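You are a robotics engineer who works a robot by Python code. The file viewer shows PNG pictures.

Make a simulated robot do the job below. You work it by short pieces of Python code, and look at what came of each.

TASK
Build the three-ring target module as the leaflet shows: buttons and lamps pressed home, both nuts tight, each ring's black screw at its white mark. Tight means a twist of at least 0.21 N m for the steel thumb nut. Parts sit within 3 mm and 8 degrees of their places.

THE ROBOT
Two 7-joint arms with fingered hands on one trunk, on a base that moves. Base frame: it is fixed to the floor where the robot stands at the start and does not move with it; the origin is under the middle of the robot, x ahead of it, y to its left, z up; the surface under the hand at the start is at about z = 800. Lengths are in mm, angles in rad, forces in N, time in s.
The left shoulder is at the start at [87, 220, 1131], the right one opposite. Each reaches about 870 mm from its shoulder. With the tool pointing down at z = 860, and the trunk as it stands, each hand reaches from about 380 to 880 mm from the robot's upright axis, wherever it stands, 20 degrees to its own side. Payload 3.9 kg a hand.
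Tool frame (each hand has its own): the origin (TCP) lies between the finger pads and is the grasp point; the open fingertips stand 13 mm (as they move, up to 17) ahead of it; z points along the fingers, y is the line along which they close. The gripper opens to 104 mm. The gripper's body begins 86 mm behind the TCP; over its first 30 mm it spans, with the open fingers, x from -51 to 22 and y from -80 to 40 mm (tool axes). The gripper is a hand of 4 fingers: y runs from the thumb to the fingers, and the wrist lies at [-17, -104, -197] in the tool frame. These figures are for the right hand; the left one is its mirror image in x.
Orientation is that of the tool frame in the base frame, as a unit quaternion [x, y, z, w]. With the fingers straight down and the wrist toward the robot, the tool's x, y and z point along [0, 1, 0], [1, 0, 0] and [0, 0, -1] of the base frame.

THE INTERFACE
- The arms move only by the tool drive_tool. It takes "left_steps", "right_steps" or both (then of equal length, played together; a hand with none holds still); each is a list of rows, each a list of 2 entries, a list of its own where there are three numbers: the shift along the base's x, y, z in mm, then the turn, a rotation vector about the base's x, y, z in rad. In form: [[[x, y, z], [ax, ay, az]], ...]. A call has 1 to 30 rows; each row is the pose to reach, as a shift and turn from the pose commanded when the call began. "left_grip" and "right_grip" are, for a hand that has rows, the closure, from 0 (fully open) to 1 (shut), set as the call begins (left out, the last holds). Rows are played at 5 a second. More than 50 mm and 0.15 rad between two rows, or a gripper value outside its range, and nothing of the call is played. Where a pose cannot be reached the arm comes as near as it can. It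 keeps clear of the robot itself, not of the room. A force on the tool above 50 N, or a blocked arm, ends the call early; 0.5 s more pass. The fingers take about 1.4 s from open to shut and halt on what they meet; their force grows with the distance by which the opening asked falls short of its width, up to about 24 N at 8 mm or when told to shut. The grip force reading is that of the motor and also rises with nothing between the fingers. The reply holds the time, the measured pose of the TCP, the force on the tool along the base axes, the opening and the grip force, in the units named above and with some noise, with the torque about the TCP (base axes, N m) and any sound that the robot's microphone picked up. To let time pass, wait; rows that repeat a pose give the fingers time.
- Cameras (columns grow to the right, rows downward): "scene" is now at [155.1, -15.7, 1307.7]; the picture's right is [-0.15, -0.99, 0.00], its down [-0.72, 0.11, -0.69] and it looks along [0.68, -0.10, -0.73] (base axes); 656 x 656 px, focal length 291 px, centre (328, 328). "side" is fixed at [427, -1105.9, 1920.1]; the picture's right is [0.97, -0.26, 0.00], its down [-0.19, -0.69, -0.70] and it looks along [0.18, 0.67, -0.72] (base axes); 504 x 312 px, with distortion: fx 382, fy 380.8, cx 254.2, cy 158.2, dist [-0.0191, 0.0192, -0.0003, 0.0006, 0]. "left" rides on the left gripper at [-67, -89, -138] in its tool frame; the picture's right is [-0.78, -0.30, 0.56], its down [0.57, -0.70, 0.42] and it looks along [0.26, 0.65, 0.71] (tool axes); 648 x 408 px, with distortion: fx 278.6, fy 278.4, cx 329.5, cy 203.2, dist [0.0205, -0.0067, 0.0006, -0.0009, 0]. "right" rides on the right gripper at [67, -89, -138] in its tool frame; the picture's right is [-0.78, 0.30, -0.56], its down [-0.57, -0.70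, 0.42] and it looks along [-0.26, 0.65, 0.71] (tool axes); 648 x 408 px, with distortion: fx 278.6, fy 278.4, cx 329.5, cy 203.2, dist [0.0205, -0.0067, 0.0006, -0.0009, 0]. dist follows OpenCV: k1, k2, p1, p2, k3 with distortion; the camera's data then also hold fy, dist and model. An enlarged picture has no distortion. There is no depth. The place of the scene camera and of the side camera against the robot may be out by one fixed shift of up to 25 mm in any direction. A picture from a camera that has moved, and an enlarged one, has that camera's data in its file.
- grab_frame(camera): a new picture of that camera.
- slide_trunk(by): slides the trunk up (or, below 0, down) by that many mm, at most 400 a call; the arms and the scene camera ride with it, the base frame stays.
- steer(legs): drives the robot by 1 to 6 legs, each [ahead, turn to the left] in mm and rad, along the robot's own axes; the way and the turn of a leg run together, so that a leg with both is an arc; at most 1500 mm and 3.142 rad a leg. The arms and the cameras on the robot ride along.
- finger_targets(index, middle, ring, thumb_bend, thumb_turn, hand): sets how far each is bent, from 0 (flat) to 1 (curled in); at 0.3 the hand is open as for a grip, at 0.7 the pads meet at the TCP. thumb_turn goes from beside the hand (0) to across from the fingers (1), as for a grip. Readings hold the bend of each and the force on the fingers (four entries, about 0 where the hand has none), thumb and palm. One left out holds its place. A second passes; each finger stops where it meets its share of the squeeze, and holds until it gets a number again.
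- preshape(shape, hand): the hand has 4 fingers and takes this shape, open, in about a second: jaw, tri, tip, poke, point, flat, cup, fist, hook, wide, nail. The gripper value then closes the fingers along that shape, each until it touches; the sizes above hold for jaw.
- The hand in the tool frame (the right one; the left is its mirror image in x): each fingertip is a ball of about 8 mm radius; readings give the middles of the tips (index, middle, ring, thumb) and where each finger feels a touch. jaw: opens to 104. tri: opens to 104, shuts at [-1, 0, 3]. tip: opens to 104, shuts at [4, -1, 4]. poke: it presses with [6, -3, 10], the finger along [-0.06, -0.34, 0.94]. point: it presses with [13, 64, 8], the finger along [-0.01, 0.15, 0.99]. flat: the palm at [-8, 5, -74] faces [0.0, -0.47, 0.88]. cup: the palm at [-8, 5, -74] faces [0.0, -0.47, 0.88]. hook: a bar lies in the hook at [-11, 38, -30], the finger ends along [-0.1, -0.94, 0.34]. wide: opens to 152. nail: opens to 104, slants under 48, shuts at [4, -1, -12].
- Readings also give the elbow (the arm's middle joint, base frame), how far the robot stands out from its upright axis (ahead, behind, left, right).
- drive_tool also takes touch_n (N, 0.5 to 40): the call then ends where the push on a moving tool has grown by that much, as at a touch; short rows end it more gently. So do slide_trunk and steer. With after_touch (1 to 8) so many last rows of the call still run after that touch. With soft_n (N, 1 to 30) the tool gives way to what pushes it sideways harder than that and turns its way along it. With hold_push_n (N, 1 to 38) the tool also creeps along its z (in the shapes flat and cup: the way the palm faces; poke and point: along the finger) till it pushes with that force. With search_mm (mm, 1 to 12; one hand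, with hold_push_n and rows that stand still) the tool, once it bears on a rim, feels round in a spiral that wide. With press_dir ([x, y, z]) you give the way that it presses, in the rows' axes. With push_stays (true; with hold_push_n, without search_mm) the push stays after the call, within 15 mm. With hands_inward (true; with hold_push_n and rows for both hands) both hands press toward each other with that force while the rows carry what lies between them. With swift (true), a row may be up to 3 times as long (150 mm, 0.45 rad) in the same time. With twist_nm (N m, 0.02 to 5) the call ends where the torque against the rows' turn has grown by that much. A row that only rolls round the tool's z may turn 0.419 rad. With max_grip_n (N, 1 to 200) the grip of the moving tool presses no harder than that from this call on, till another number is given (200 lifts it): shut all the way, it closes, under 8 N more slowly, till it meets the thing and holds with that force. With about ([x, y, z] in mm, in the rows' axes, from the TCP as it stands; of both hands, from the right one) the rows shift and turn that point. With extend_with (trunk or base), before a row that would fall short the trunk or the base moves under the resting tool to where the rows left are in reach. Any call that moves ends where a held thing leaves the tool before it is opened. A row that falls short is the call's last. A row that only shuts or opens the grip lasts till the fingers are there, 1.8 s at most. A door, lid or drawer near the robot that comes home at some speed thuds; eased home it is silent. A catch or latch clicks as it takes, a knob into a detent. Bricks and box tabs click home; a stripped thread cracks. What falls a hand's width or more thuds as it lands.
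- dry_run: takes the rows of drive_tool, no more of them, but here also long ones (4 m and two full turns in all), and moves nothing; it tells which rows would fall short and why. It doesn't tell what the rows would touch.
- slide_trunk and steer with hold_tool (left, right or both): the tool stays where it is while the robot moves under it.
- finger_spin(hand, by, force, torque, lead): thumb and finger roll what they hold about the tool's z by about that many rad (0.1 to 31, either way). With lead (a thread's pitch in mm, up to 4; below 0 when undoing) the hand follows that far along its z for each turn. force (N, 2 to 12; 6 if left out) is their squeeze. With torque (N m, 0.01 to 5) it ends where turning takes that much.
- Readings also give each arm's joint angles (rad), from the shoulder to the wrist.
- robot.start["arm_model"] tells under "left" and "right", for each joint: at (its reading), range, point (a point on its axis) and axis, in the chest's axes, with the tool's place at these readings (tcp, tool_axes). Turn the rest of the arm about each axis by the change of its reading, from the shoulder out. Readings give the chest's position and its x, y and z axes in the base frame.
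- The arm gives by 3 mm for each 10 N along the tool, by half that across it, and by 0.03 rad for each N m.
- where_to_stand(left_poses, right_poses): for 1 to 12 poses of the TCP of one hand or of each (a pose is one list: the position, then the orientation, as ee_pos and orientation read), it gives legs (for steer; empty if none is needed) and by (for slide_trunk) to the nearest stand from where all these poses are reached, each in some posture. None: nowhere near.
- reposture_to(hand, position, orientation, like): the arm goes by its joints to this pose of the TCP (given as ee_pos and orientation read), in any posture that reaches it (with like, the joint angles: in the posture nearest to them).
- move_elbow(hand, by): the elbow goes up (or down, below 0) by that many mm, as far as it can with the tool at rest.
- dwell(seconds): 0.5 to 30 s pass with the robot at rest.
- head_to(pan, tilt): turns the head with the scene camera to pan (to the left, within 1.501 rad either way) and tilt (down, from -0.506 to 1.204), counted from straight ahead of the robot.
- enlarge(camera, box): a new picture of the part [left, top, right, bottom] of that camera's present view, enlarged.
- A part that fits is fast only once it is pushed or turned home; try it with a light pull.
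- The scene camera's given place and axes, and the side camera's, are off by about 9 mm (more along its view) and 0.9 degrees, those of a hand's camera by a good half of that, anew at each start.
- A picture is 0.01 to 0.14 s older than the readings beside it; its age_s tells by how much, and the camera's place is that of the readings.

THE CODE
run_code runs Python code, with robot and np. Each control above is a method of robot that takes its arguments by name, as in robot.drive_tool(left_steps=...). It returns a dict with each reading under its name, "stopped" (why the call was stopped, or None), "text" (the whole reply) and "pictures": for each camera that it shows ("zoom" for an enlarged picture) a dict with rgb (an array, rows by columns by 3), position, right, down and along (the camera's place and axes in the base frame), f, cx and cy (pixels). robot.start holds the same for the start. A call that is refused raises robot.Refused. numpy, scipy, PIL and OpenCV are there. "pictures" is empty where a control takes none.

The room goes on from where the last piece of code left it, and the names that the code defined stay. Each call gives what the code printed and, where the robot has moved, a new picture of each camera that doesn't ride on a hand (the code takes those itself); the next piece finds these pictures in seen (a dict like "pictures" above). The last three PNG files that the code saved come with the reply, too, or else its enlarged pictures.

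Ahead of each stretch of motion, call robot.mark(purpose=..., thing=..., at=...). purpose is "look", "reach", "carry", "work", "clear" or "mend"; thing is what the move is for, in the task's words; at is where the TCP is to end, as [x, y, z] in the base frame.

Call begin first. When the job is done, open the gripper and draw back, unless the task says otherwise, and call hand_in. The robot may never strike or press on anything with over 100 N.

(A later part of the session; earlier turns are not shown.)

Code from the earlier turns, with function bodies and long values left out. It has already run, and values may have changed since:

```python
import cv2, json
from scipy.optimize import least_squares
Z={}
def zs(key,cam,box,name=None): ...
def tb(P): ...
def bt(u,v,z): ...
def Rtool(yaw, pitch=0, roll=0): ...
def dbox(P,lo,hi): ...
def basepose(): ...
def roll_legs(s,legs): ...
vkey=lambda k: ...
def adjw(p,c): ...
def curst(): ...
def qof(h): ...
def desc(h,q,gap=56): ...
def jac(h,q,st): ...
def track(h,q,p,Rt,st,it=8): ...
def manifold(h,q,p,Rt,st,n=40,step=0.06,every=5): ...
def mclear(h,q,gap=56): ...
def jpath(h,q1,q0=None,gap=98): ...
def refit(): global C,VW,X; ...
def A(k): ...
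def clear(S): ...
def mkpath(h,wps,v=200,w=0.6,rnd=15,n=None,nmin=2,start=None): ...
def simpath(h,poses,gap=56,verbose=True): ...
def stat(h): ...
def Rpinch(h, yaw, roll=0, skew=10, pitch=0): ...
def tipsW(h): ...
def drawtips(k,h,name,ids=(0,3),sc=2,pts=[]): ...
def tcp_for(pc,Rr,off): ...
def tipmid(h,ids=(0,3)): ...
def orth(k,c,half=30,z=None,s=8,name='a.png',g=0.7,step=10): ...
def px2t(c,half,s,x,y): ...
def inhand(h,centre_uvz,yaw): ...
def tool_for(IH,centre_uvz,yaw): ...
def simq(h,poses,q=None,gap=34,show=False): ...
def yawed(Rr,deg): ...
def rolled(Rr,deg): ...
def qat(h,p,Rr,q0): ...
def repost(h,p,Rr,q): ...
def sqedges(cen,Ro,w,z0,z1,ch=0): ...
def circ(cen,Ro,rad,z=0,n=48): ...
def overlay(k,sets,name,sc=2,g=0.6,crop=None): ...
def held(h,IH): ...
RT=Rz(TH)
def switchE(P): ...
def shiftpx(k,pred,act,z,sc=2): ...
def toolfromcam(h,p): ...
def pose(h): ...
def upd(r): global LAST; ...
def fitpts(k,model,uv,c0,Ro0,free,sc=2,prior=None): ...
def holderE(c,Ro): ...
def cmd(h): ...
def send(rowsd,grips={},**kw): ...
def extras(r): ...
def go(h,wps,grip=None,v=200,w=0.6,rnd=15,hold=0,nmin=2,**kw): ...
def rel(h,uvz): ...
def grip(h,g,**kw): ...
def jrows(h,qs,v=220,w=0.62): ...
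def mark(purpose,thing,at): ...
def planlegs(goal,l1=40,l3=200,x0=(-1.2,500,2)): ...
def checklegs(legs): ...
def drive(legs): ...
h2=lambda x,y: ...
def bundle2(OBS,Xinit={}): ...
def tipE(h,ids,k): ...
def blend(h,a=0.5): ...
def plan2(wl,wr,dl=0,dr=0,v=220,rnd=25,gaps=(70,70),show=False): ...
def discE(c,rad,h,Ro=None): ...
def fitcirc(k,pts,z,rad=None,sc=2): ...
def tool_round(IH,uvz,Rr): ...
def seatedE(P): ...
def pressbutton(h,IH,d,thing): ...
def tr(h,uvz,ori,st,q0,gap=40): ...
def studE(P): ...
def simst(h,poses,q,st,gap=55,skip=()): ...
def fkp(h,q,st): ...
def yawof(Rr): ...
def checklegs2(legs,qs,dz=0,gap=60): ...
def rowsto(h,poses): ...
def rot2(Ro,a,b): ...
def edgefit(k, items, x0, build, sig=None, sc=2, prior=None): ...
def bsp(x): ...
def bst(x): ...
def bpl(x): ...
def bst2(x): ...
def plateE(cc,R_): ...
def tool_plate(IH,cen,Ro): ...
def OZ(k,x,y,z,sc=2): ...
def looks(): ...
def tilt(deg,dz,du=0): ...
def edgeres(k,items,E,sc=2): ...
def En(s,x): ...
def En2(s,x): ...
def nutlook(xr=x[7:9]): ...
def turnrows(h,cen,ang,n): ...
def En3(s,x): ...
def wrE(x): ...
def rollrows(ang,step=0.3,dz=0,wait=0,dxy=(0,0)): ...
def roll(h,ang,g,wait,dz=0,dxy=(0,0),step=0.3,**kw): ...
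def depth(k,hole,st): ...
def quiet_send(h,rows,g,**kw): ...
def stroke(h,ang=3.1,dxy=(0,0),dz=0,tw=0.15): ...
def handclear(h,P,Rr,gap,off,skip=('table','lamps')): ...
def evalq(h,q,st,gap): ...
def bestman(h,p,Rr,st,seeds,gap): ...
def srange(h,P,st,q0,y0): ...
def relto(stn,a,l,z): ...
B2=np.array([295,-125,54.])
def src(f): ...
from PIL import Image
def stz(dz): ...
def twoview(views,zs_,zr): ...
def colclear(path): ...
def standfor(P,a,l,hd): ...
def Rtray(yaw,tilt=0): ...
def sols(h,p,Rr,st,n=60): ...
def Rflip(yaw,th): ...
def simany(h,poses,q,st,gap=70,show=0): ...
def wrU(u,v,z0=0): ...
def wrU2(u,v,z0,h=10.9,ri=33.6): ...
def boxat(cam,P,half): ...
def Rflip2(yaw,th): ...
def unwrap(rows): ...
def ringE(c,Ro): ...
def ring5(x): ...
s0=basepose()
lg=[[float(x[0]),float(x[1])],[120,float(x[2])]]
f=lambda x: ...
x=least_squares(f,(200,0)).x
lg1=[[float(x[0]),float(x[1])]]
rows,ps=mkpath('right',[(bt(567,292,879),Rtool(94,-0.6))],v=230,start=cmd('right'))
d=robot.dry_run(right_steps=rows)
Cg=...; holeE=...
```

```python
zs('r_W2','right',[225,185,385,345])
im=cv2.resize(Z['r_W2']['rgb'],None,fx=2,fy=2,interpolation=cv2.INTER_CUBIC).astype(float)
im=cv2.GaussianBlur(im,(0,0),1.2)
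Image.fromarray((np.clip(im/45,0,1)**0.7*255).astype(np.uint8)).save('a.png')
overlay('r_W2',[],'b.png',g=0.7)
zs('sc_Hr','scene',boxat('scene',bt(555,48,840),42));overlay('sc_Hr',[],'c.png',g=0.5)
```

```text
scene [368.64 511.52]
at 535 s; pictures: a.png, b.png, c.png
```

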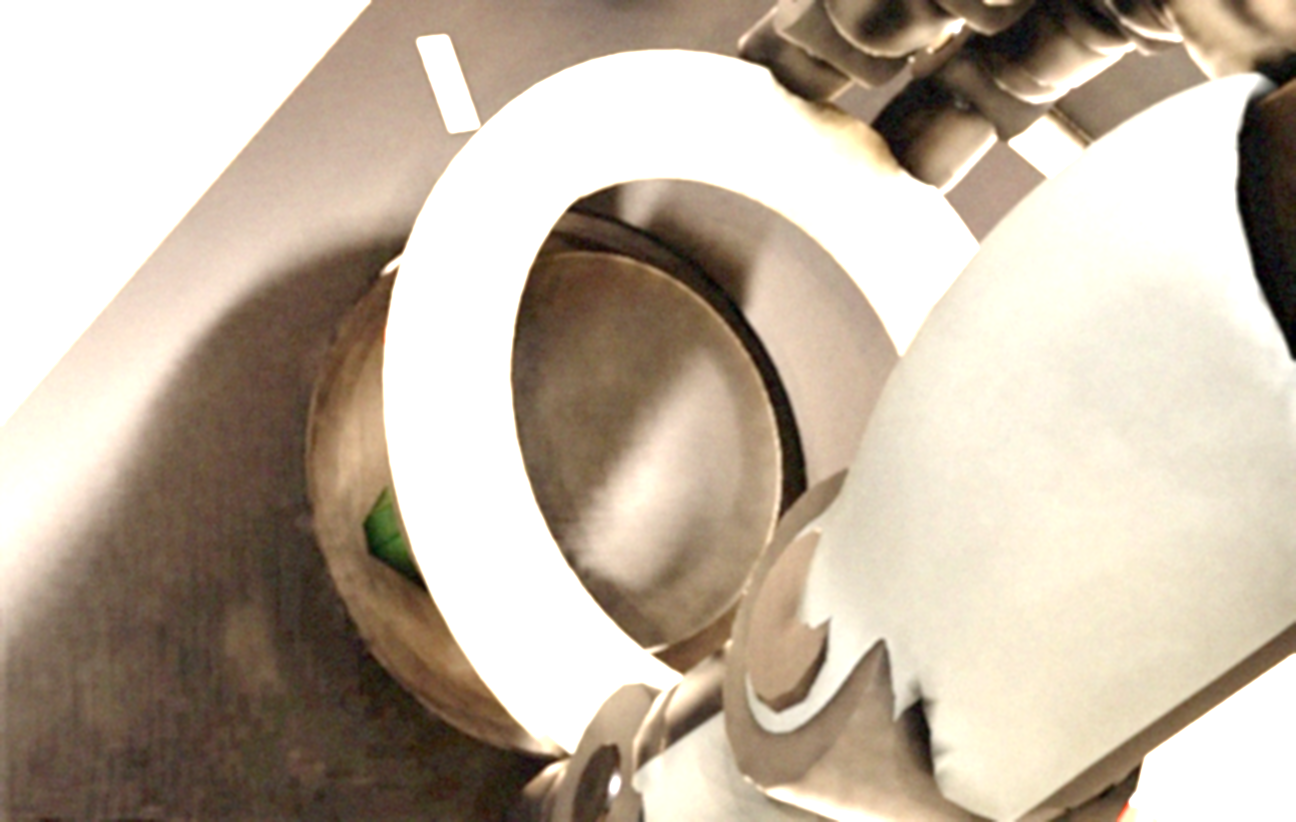

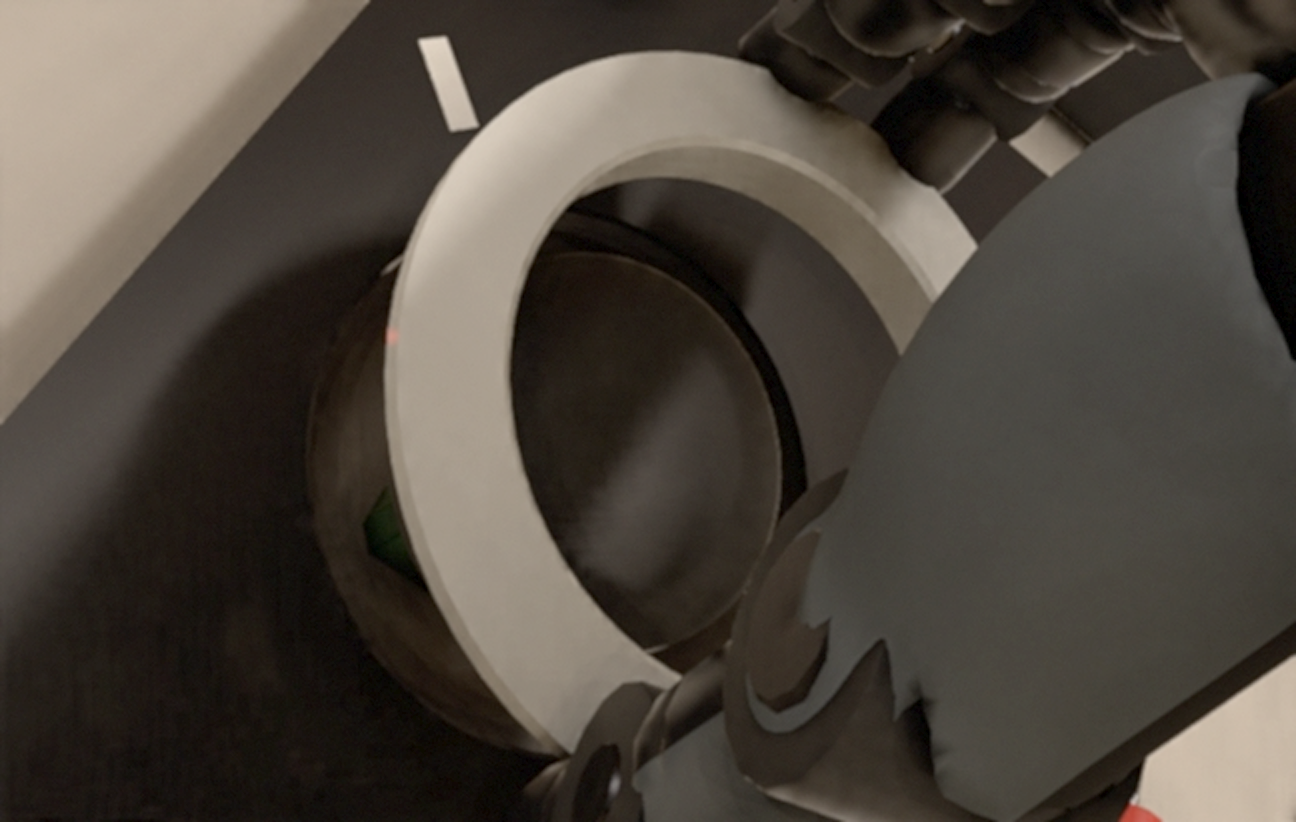

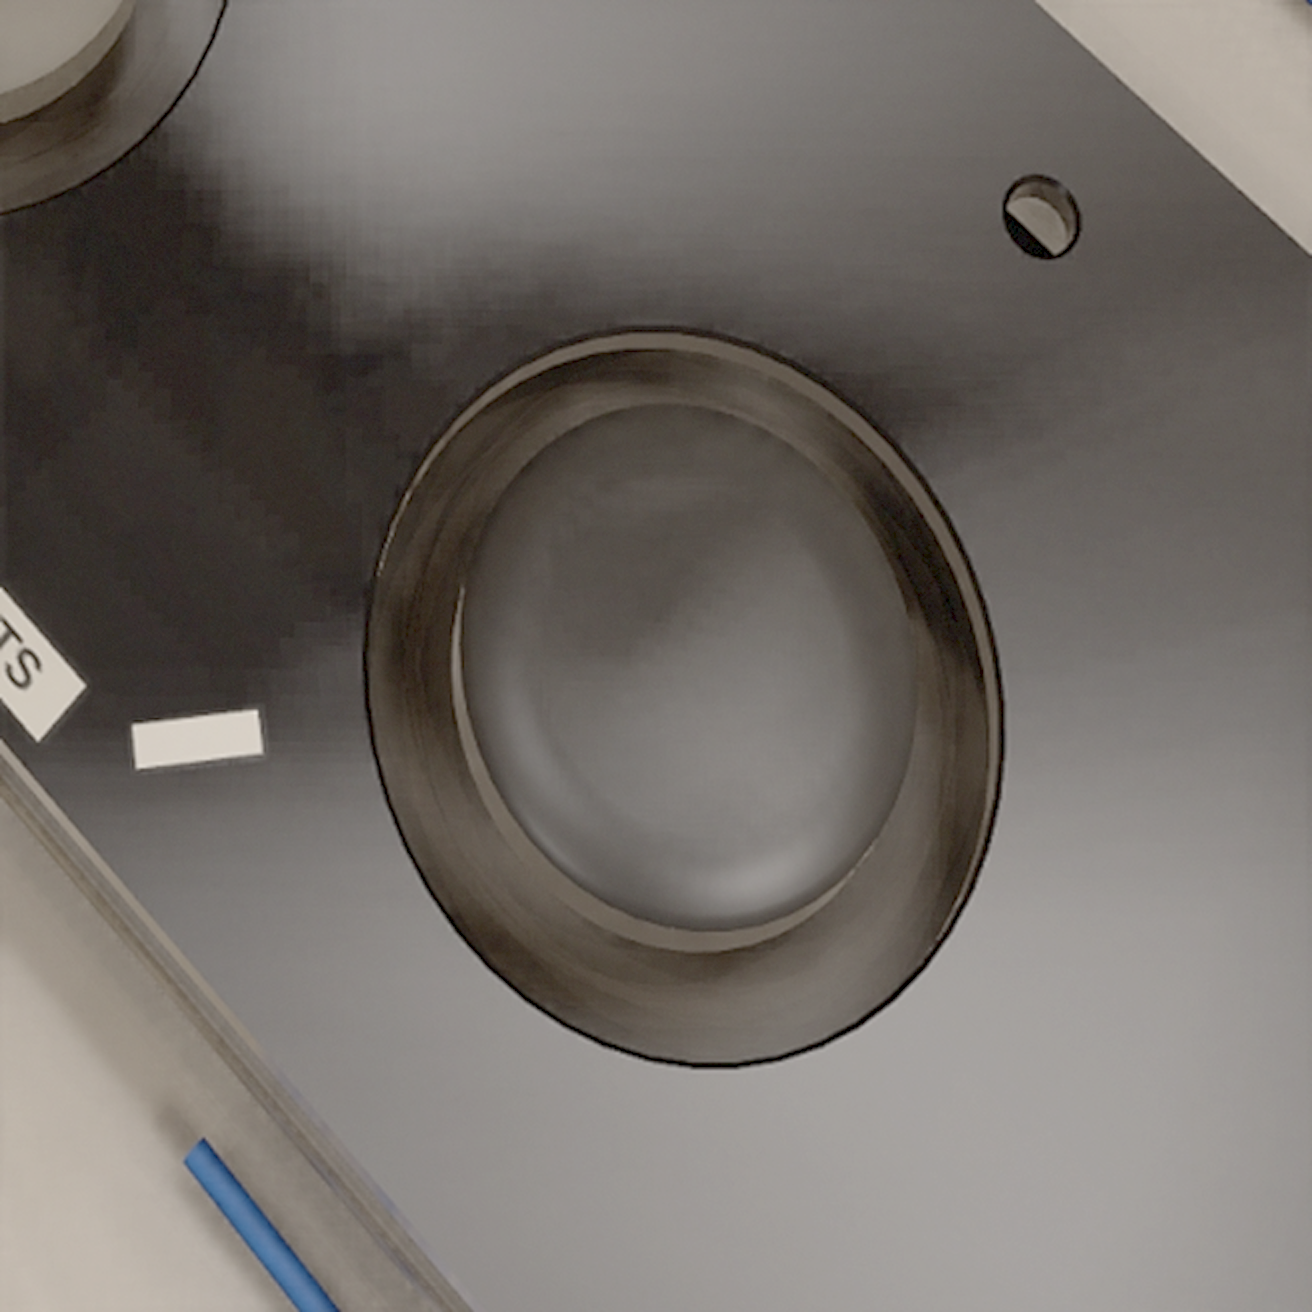

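```python
Hr=tb(fitcirc('sc_Hr',[(364,660),(378,560),(425,455),(510,368),(650,325),(790,367),(900,460),(975,580),(1005,720),(985,860),(915,980),(820,1047),(715,1068),(600,1045),(490,970),(405,840)],839.5))
mk=[OZ('sc_Hr',*p_,839.5)-Hr for p_ in((132,725),(258,710),(263,753),(135,769))];print(np.round(mk,1));mc=np.mean(mk,0);print('mark',mc,np.degrees(np.arctan2(mc[1],mc[0])),np.linalg.norm(mc))
print('lamp',OZ('sc_Hr',1042,217,839.5)-Hr)
Hl=tb(fitcirc('r_W2',[(385,270),(335,335),(308,430),(312,520),(350,620),(420,700),(500,748),(575,207),(650,233),(730,297),(780,380),(804,460)],839.5))
mk2=[OZ('r_W2',*p_,839.5) for p_ in((418,39),(446,36),(478,126),(450,131))];print('hole from mark',np.mean(mk2,0)-mc)
itR=[('o',[(480,127),(540,84),(600,60),(670,51),(750,63),(975,245),(398,330),(399,440),(430,560),(490,670),(550,735)]),('ic',[(590,183),(650,155),(720,148),(790,168),(860,215),(925,295)]),('ib',[(620,185),(690,180),(770,207),(840,268),(895,345)]),('i',[(507,370),(520,480),(570,580),(640,655)])]
xr=edgefit('r_W2',itR,list(tb(Cg))+[0,0],ring5,sig=[9,9,0.4,3,3]);print(xr,tb(Cg))
overlay('r_W2',[list(ring5(xr).values())[:5],list(holeE(*Hl[:2]).values())[:1]],'b.png',g=0.5)
```

```text
circle [555.12  45.63 839.5 ] free r 38.0 rms 0.25
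[[-49.8  43.4   0. ]
 [-38.1  33.9   0. ]
 [-40.9  30.5   0. ]
 [-52.8  40.1   0. ]]
mark [-45.39  36.96   0.  ] 140.8436350893238 58.5388937761078
lamp [71.89  0.13  0.  ]
circle [563.25 290.13 839.5 ] free r 38.7 rms 0.18
hole from mark [562.26 290.74 839.5 ]
rms px 1.95
[567.77 288.76 881.5   -0.8    0.88] [566.95 290.79 879.76]
at 535 s; pictures: b.png
```

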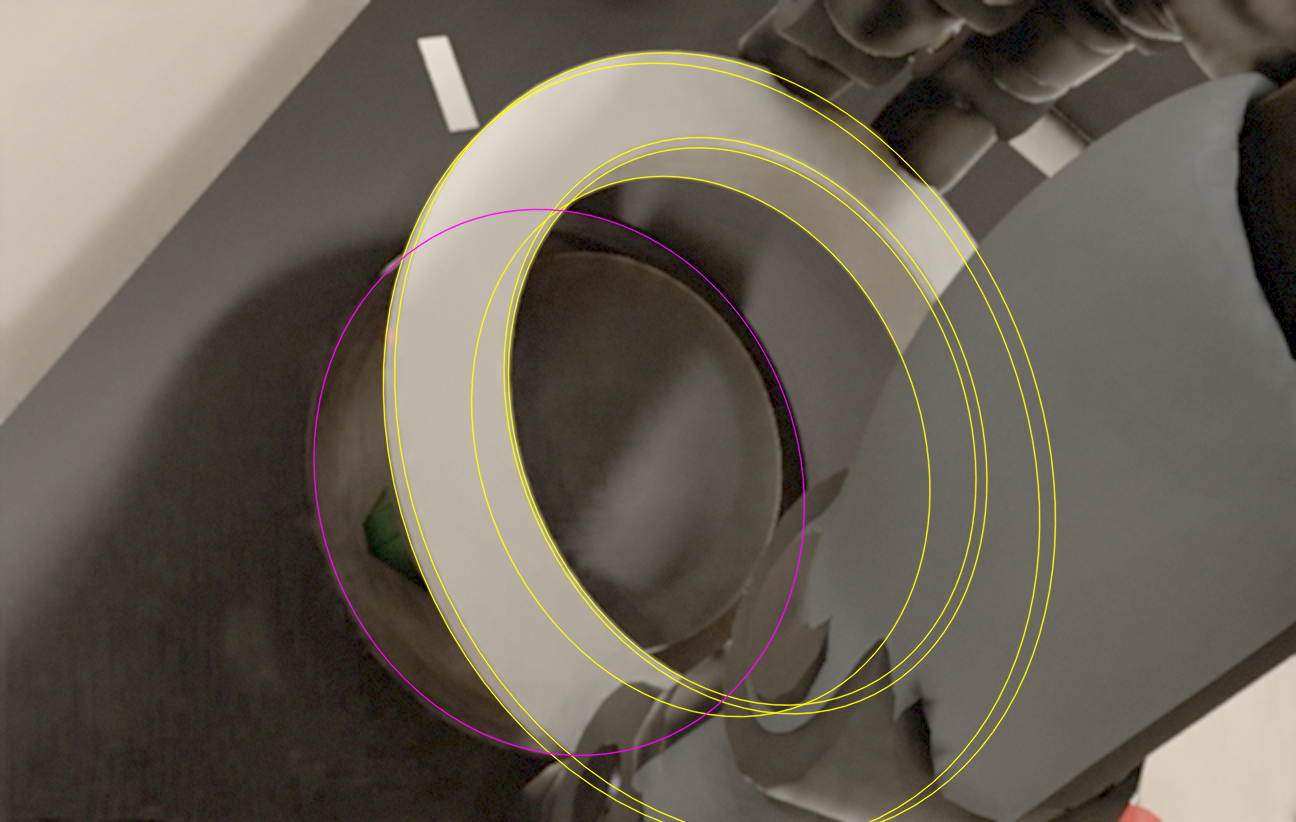

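```python
blend('right',0.5)
pm=pose('right')[0];Rn_=Rtool(94,-0.6)
Pn=pm+bt(-5.5,0.2,-26.5)
r=go('right',[(Pn+[0,0,12],Rn_),(Pn,Rn_)],v=70,rnd=5,touch_n=2)
print(tb(tipsW('right')))
def bright(k,name,top=45,sg=1.2):
    im=cv2.resize(Z[k]['rgb'],None,fx=2,fy=2,interpolation=cv2.INTER_CUBIC).astype(float);im=cv2.GaussianBlur(im,(0,0),sg)
    x=im/top;Image.fromarray(((x/(1+x))**0.8*1.15).clip(0,1).__mul__(255).astype(np.uint8)).save(name)
zs('r_W3','right',[200,150,390,340]);bright('r_W3','a.png',30)
zs('sc_W3','scene',boxat('scene',bt(556,294,845),36));bright('sc_W3','b.png',30)
```

```text
right t 536.6 stopped None tcp [563.34 291.02 853.6 ] yaw 94.0 F [-0.3, -0.6, 0.0] T [0.02, 0.01, 0.0] gap 87.3 gf 9.4 [3.6, 4.7, 0.0, 0.1, 8.4, 0.0]
  q [ 0.77  0.68 -1.47  1.78  0.29 -0.77  1.  ] rm top 15 123 hand top 10 21 own 175 elb [ 753. -105. 1152.]
  off cmd [ 1.87  0.33 -0.26] [-0.26  0.2  -0.  ]
   right_touch : [[10.8, 46.5, 2.1], [-10.1, 47.5, 3.7], None, [1.7, -45.3, 0.7]]
   stops so far : 1
[[547.21 342.44 849.73]
 [571.33 344.33 849.76]
 [593.96 289.09 917.28]
 [565.68 238.87 850.71]]
scene [285.4  421.92]
at 537 s; pictures: scene, side, a.png, b.png
```

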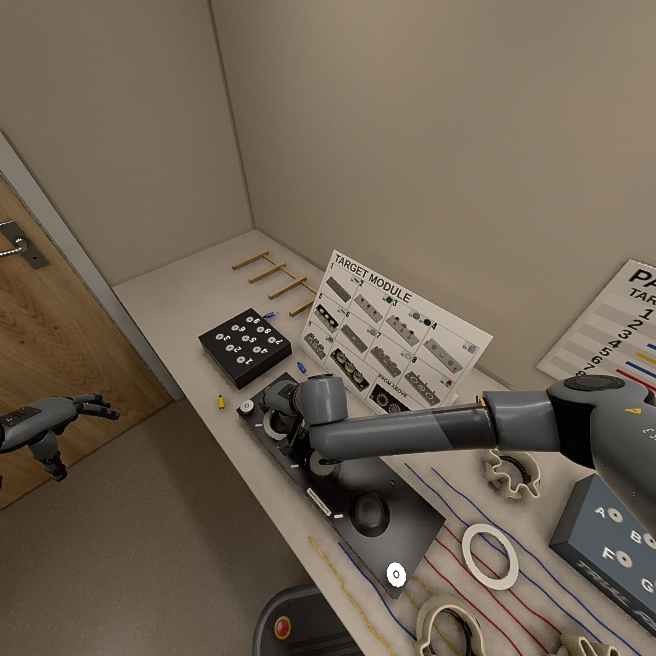

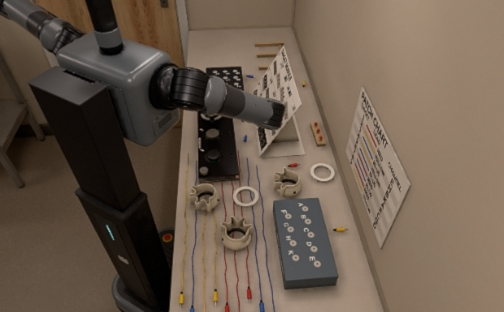

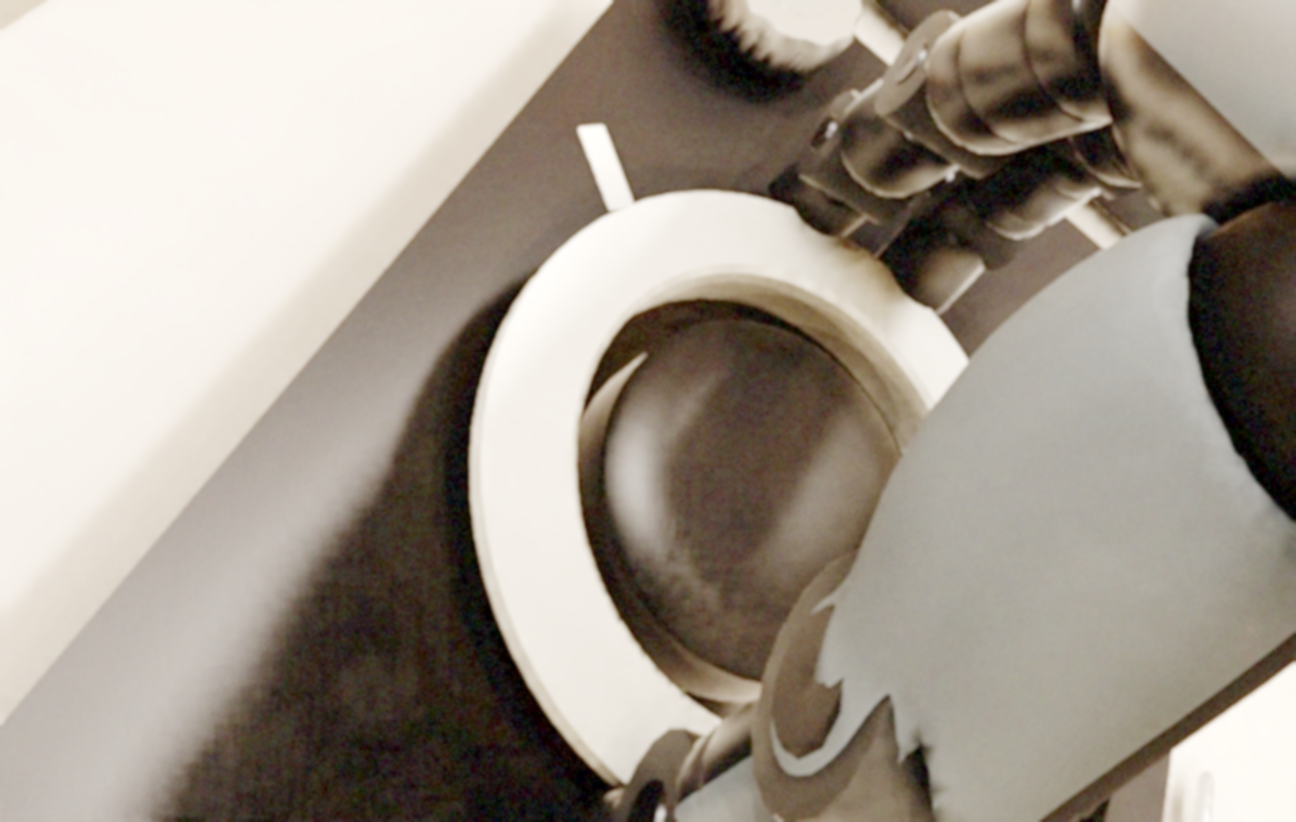

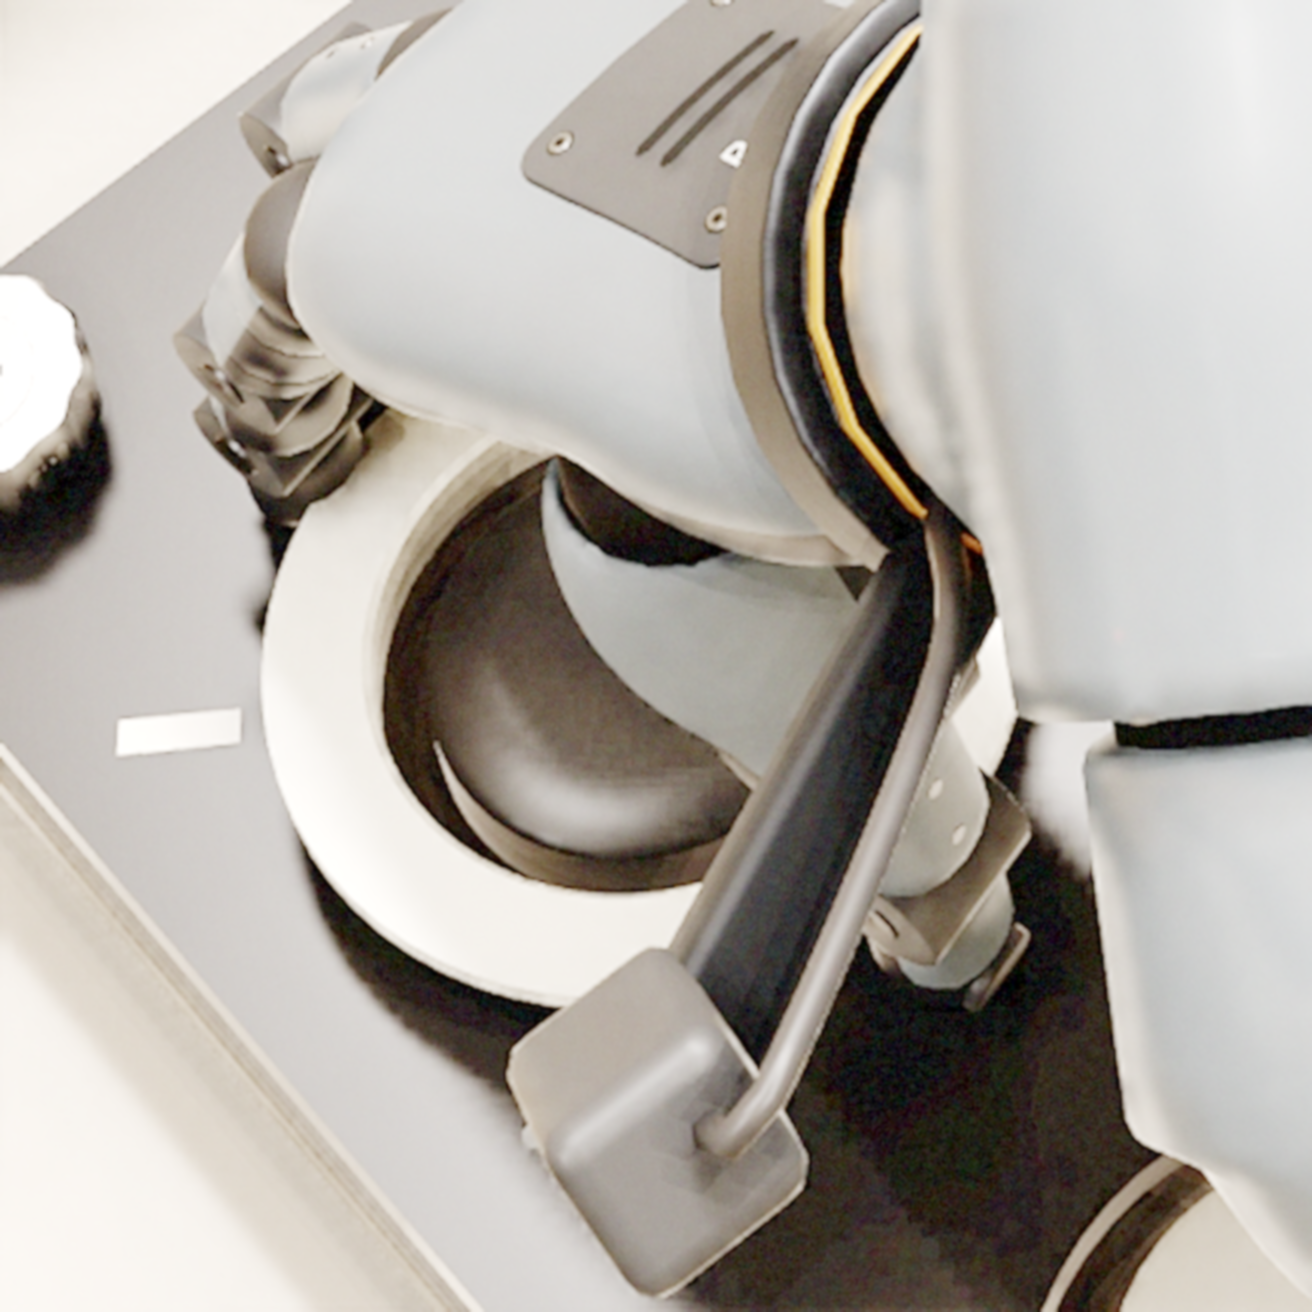

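```python
d1=(OZ('r_W3',579,127,839.5)+OZ('r_W3',604,125,839.5)-OZ('r_W2',418,39,839.5)-OZ('r_W2',446,36,839.5))/2
H3=np.array([563.0,290.3,839.5])+d1;print('hole',H3)
pR,RR=pose('right');Cg=pR+RR@[0,0.3,0.3]
itR=[('o',[(600,218),(650,196),(710,190),(780,204),(965,357)]),('ob',[(469,470),(480,580),(520,680),(590,765),(490,360)]),('ib',[(640,313),(700,299),(770,313),(840,360)]),('i',[(578,450),(590,550),(630,640),(700,708)])]
for sg in (0.05,3):
    xr=edgefit('r_W3',itR,list(tb(Cg))+[0,0],ring5,sig=[9,9,sg,1,1]);print(xr,xr[:2]-H3[:2])
mk3=[OZ('sc_W3',*p_,839.5) for p_ in((118,719),(241,709),(241,744),(116,756))];Hs=np.mean(mk3,0)-mc;print(Hs)
itS=[('o',[(300,520),(270,600),(261,690),(275,790)]),('ob',[(330,890),(400,952),(480,990),(560,1007)]),('i',[(400,770),(450,840),(520,882),(610,897),(690,890)]),('ib',[(400,610),(450,525),(520,473)])]
for z in(852.3,853.3,854.3):
    xs=edgefit('sc_W3',itS,[Hs[0],Hs[1],z,0,0],ring5,sig=[9,9,0.02,1,1]);print(xs,xs[:2]-Hs[:2])
```

```text
hole [563.62 290.47 839.5 ]
rms px 3.16
[564.3  290.44 853.35  -0.07   2.07] [ 0.68 -0.03]
rms px 2.33
[563.45 287.33 858.74  -2.58   1.51] [-0.17 -3.15]
[554.93 296.28 839.5 ]
rms px 3.25
[556.43 296.89 852.3   -0.5    2.24] [1.5  0.61]
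rms px 3.20
[556.27 296.42 853.3   -0.58   2.25] [1.34 0.14]
rms px 3.16
[556.11 295.95 854.3   -0.66   2.25] [ 1.18 -0.33]
at 537 s; pictures: none, as the robot has not moved
```

```python
rows=[[list(map(float,bt(-1.2,0,dz))),[0,0,0]] for dz in (-0.3,-1.5,-3,-4.5,-6)]
r=send({'right':rows},touch_n=2)
print(tb(tipsW('right')))
zs('r_W4','right',[200,150,390,340]);bright('r_W4','a.png',30)
zs('sc_W4','scene',boxat('scene',bt(556,294,845),36));bright('sc_W4','b.png',30)
```

```text
right t 537.7 stopped stopped in row 3 (right hand): the force on the tool changed by as much as was asked; the commanded pose now lies on the row's line, as far along as the tool got tcp [562.51 289.91 852.78] yaw 94.0 F [0.2, -0.1, 0.8] T [-0.02, 0.01, 0.01] gap 85.2 gf 9.5 [3.3, 3.4, 0.1, 0.0, 6.5, 0.0]
  q [ 0.77  0.68 -1.47  1.78  0.29 -0.77  1.  ] rm top 15 123 hand top 10 20 own 175 elb [ 753. -105. 1152.]
   right_touch : [[11.1, 47.0, 4.0], [-11.2, 48.2, 4.3], None, [-0.4, -45.3, 2.0]]
   stops so far : 1
[[547.74 339.13 849.26]
 [569.97 342.29 848.99]
 [593.13 287.91 916.46]
 [565.95 241.76 848.86]]
scene [285.29 421.92]
at 538 s; pictures: scene, side, a.png, b.png
```

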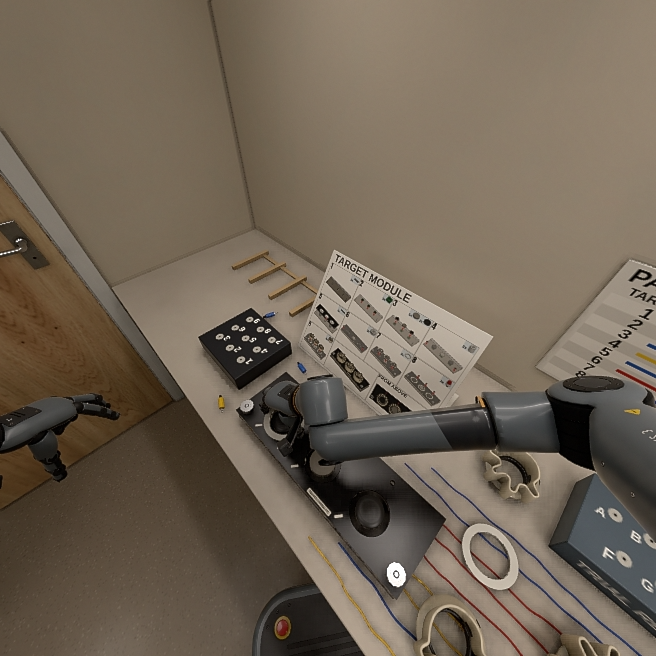

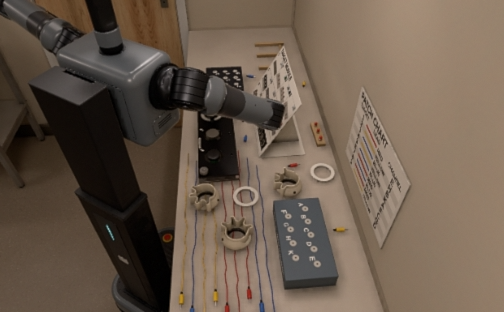

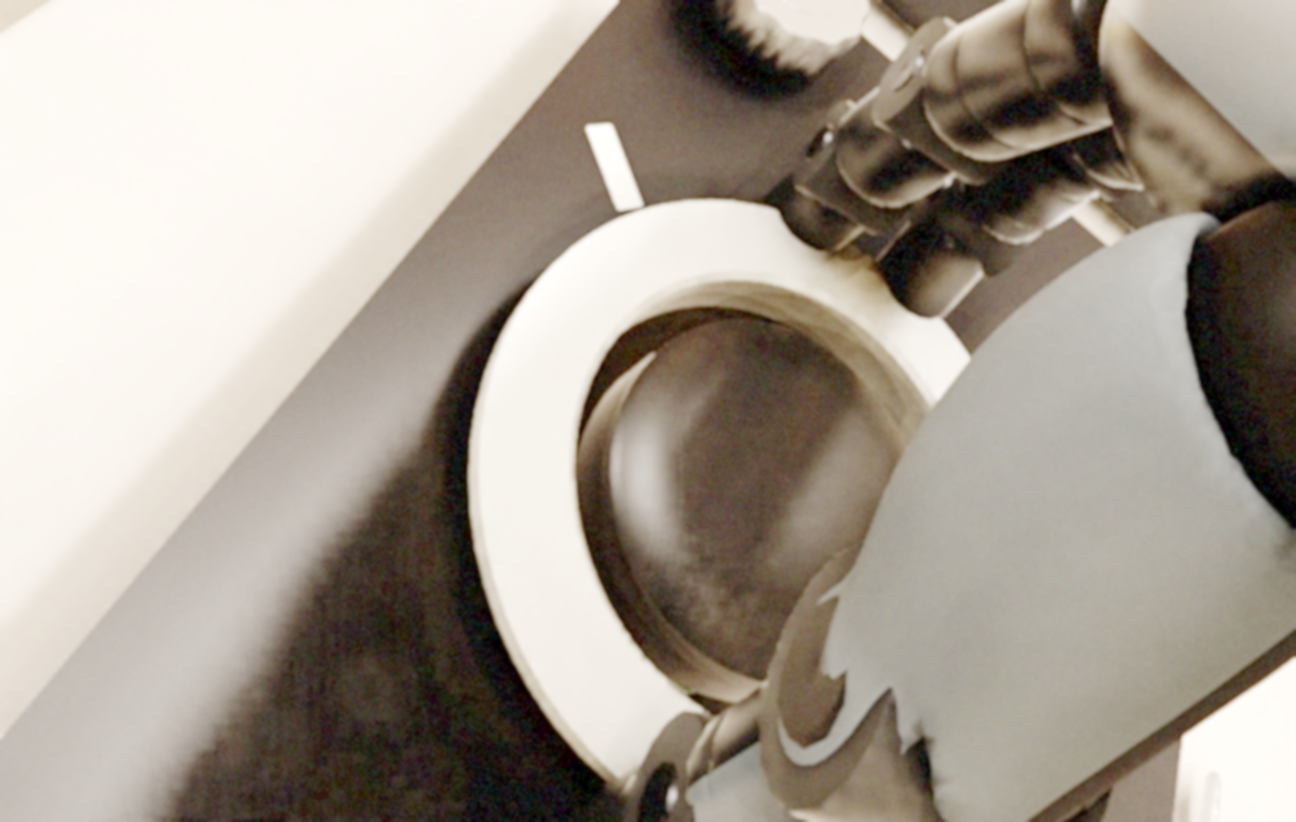

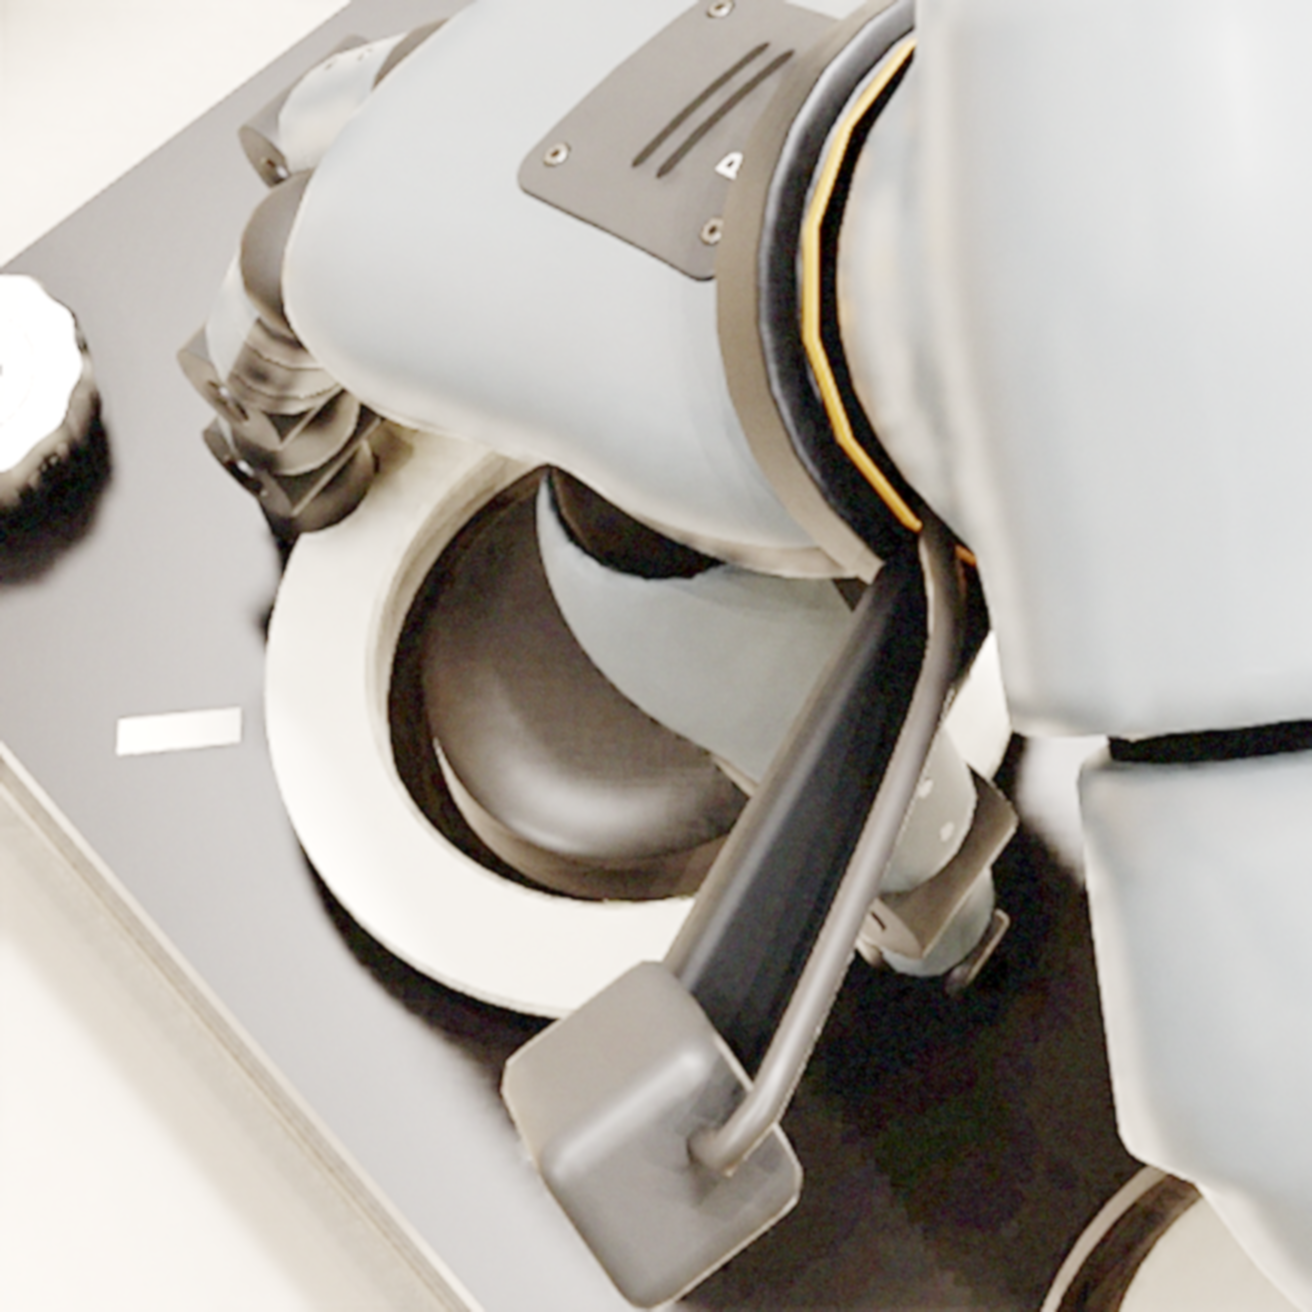

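```python
mark('clear','white ring',pose('right')[0]+[0,0,20])
rows=[[[0,0,0.7],[0,0,0]]]*3+[[[0,0,4],[0,0,0]],[[0,0,12],[0,0,0]],[[0,0,20],[0,0,0]]]
r=send({'right':rows},{'right':0.0})
zs('r_W5','right',[200,170,390,360]);bright('r_W5','a.png',40)
zs('sc_W5','scene',boxat('scene',bt(556,294,845),36));bright('sc_W5','b.png',40)
zs('sd_W5','side',boxat('side',bt(564,292,845),20));bright('sd_W5','c.png',40)
```

```text
right t 540.7 stopped None tcp [560.67 290.82 873.45] yaw 94.0 F [0.2, -0.2, 0.0] T [0.02, -0.02, -0.01] gap 103.0 gf 0.0 [0.0, 0.1, 0.0, 0.1, 0.0, 0.1]
  q [ 0.79  0.7  -1.46  1.84  0.31 -0.81  0.99] rm top 15 142 hand top 10 40 own 174 elb [ 758. -105. 1159.]
  off cmd [-1.84  0.91  0.67] [ 0.09 -0.04 -0.02]
   stops so far : 1
scene [285.4  421.92]
side [212.39 115.1 ]
at 541 s; pictures: scene, side, a.png, b.png, c.png
```

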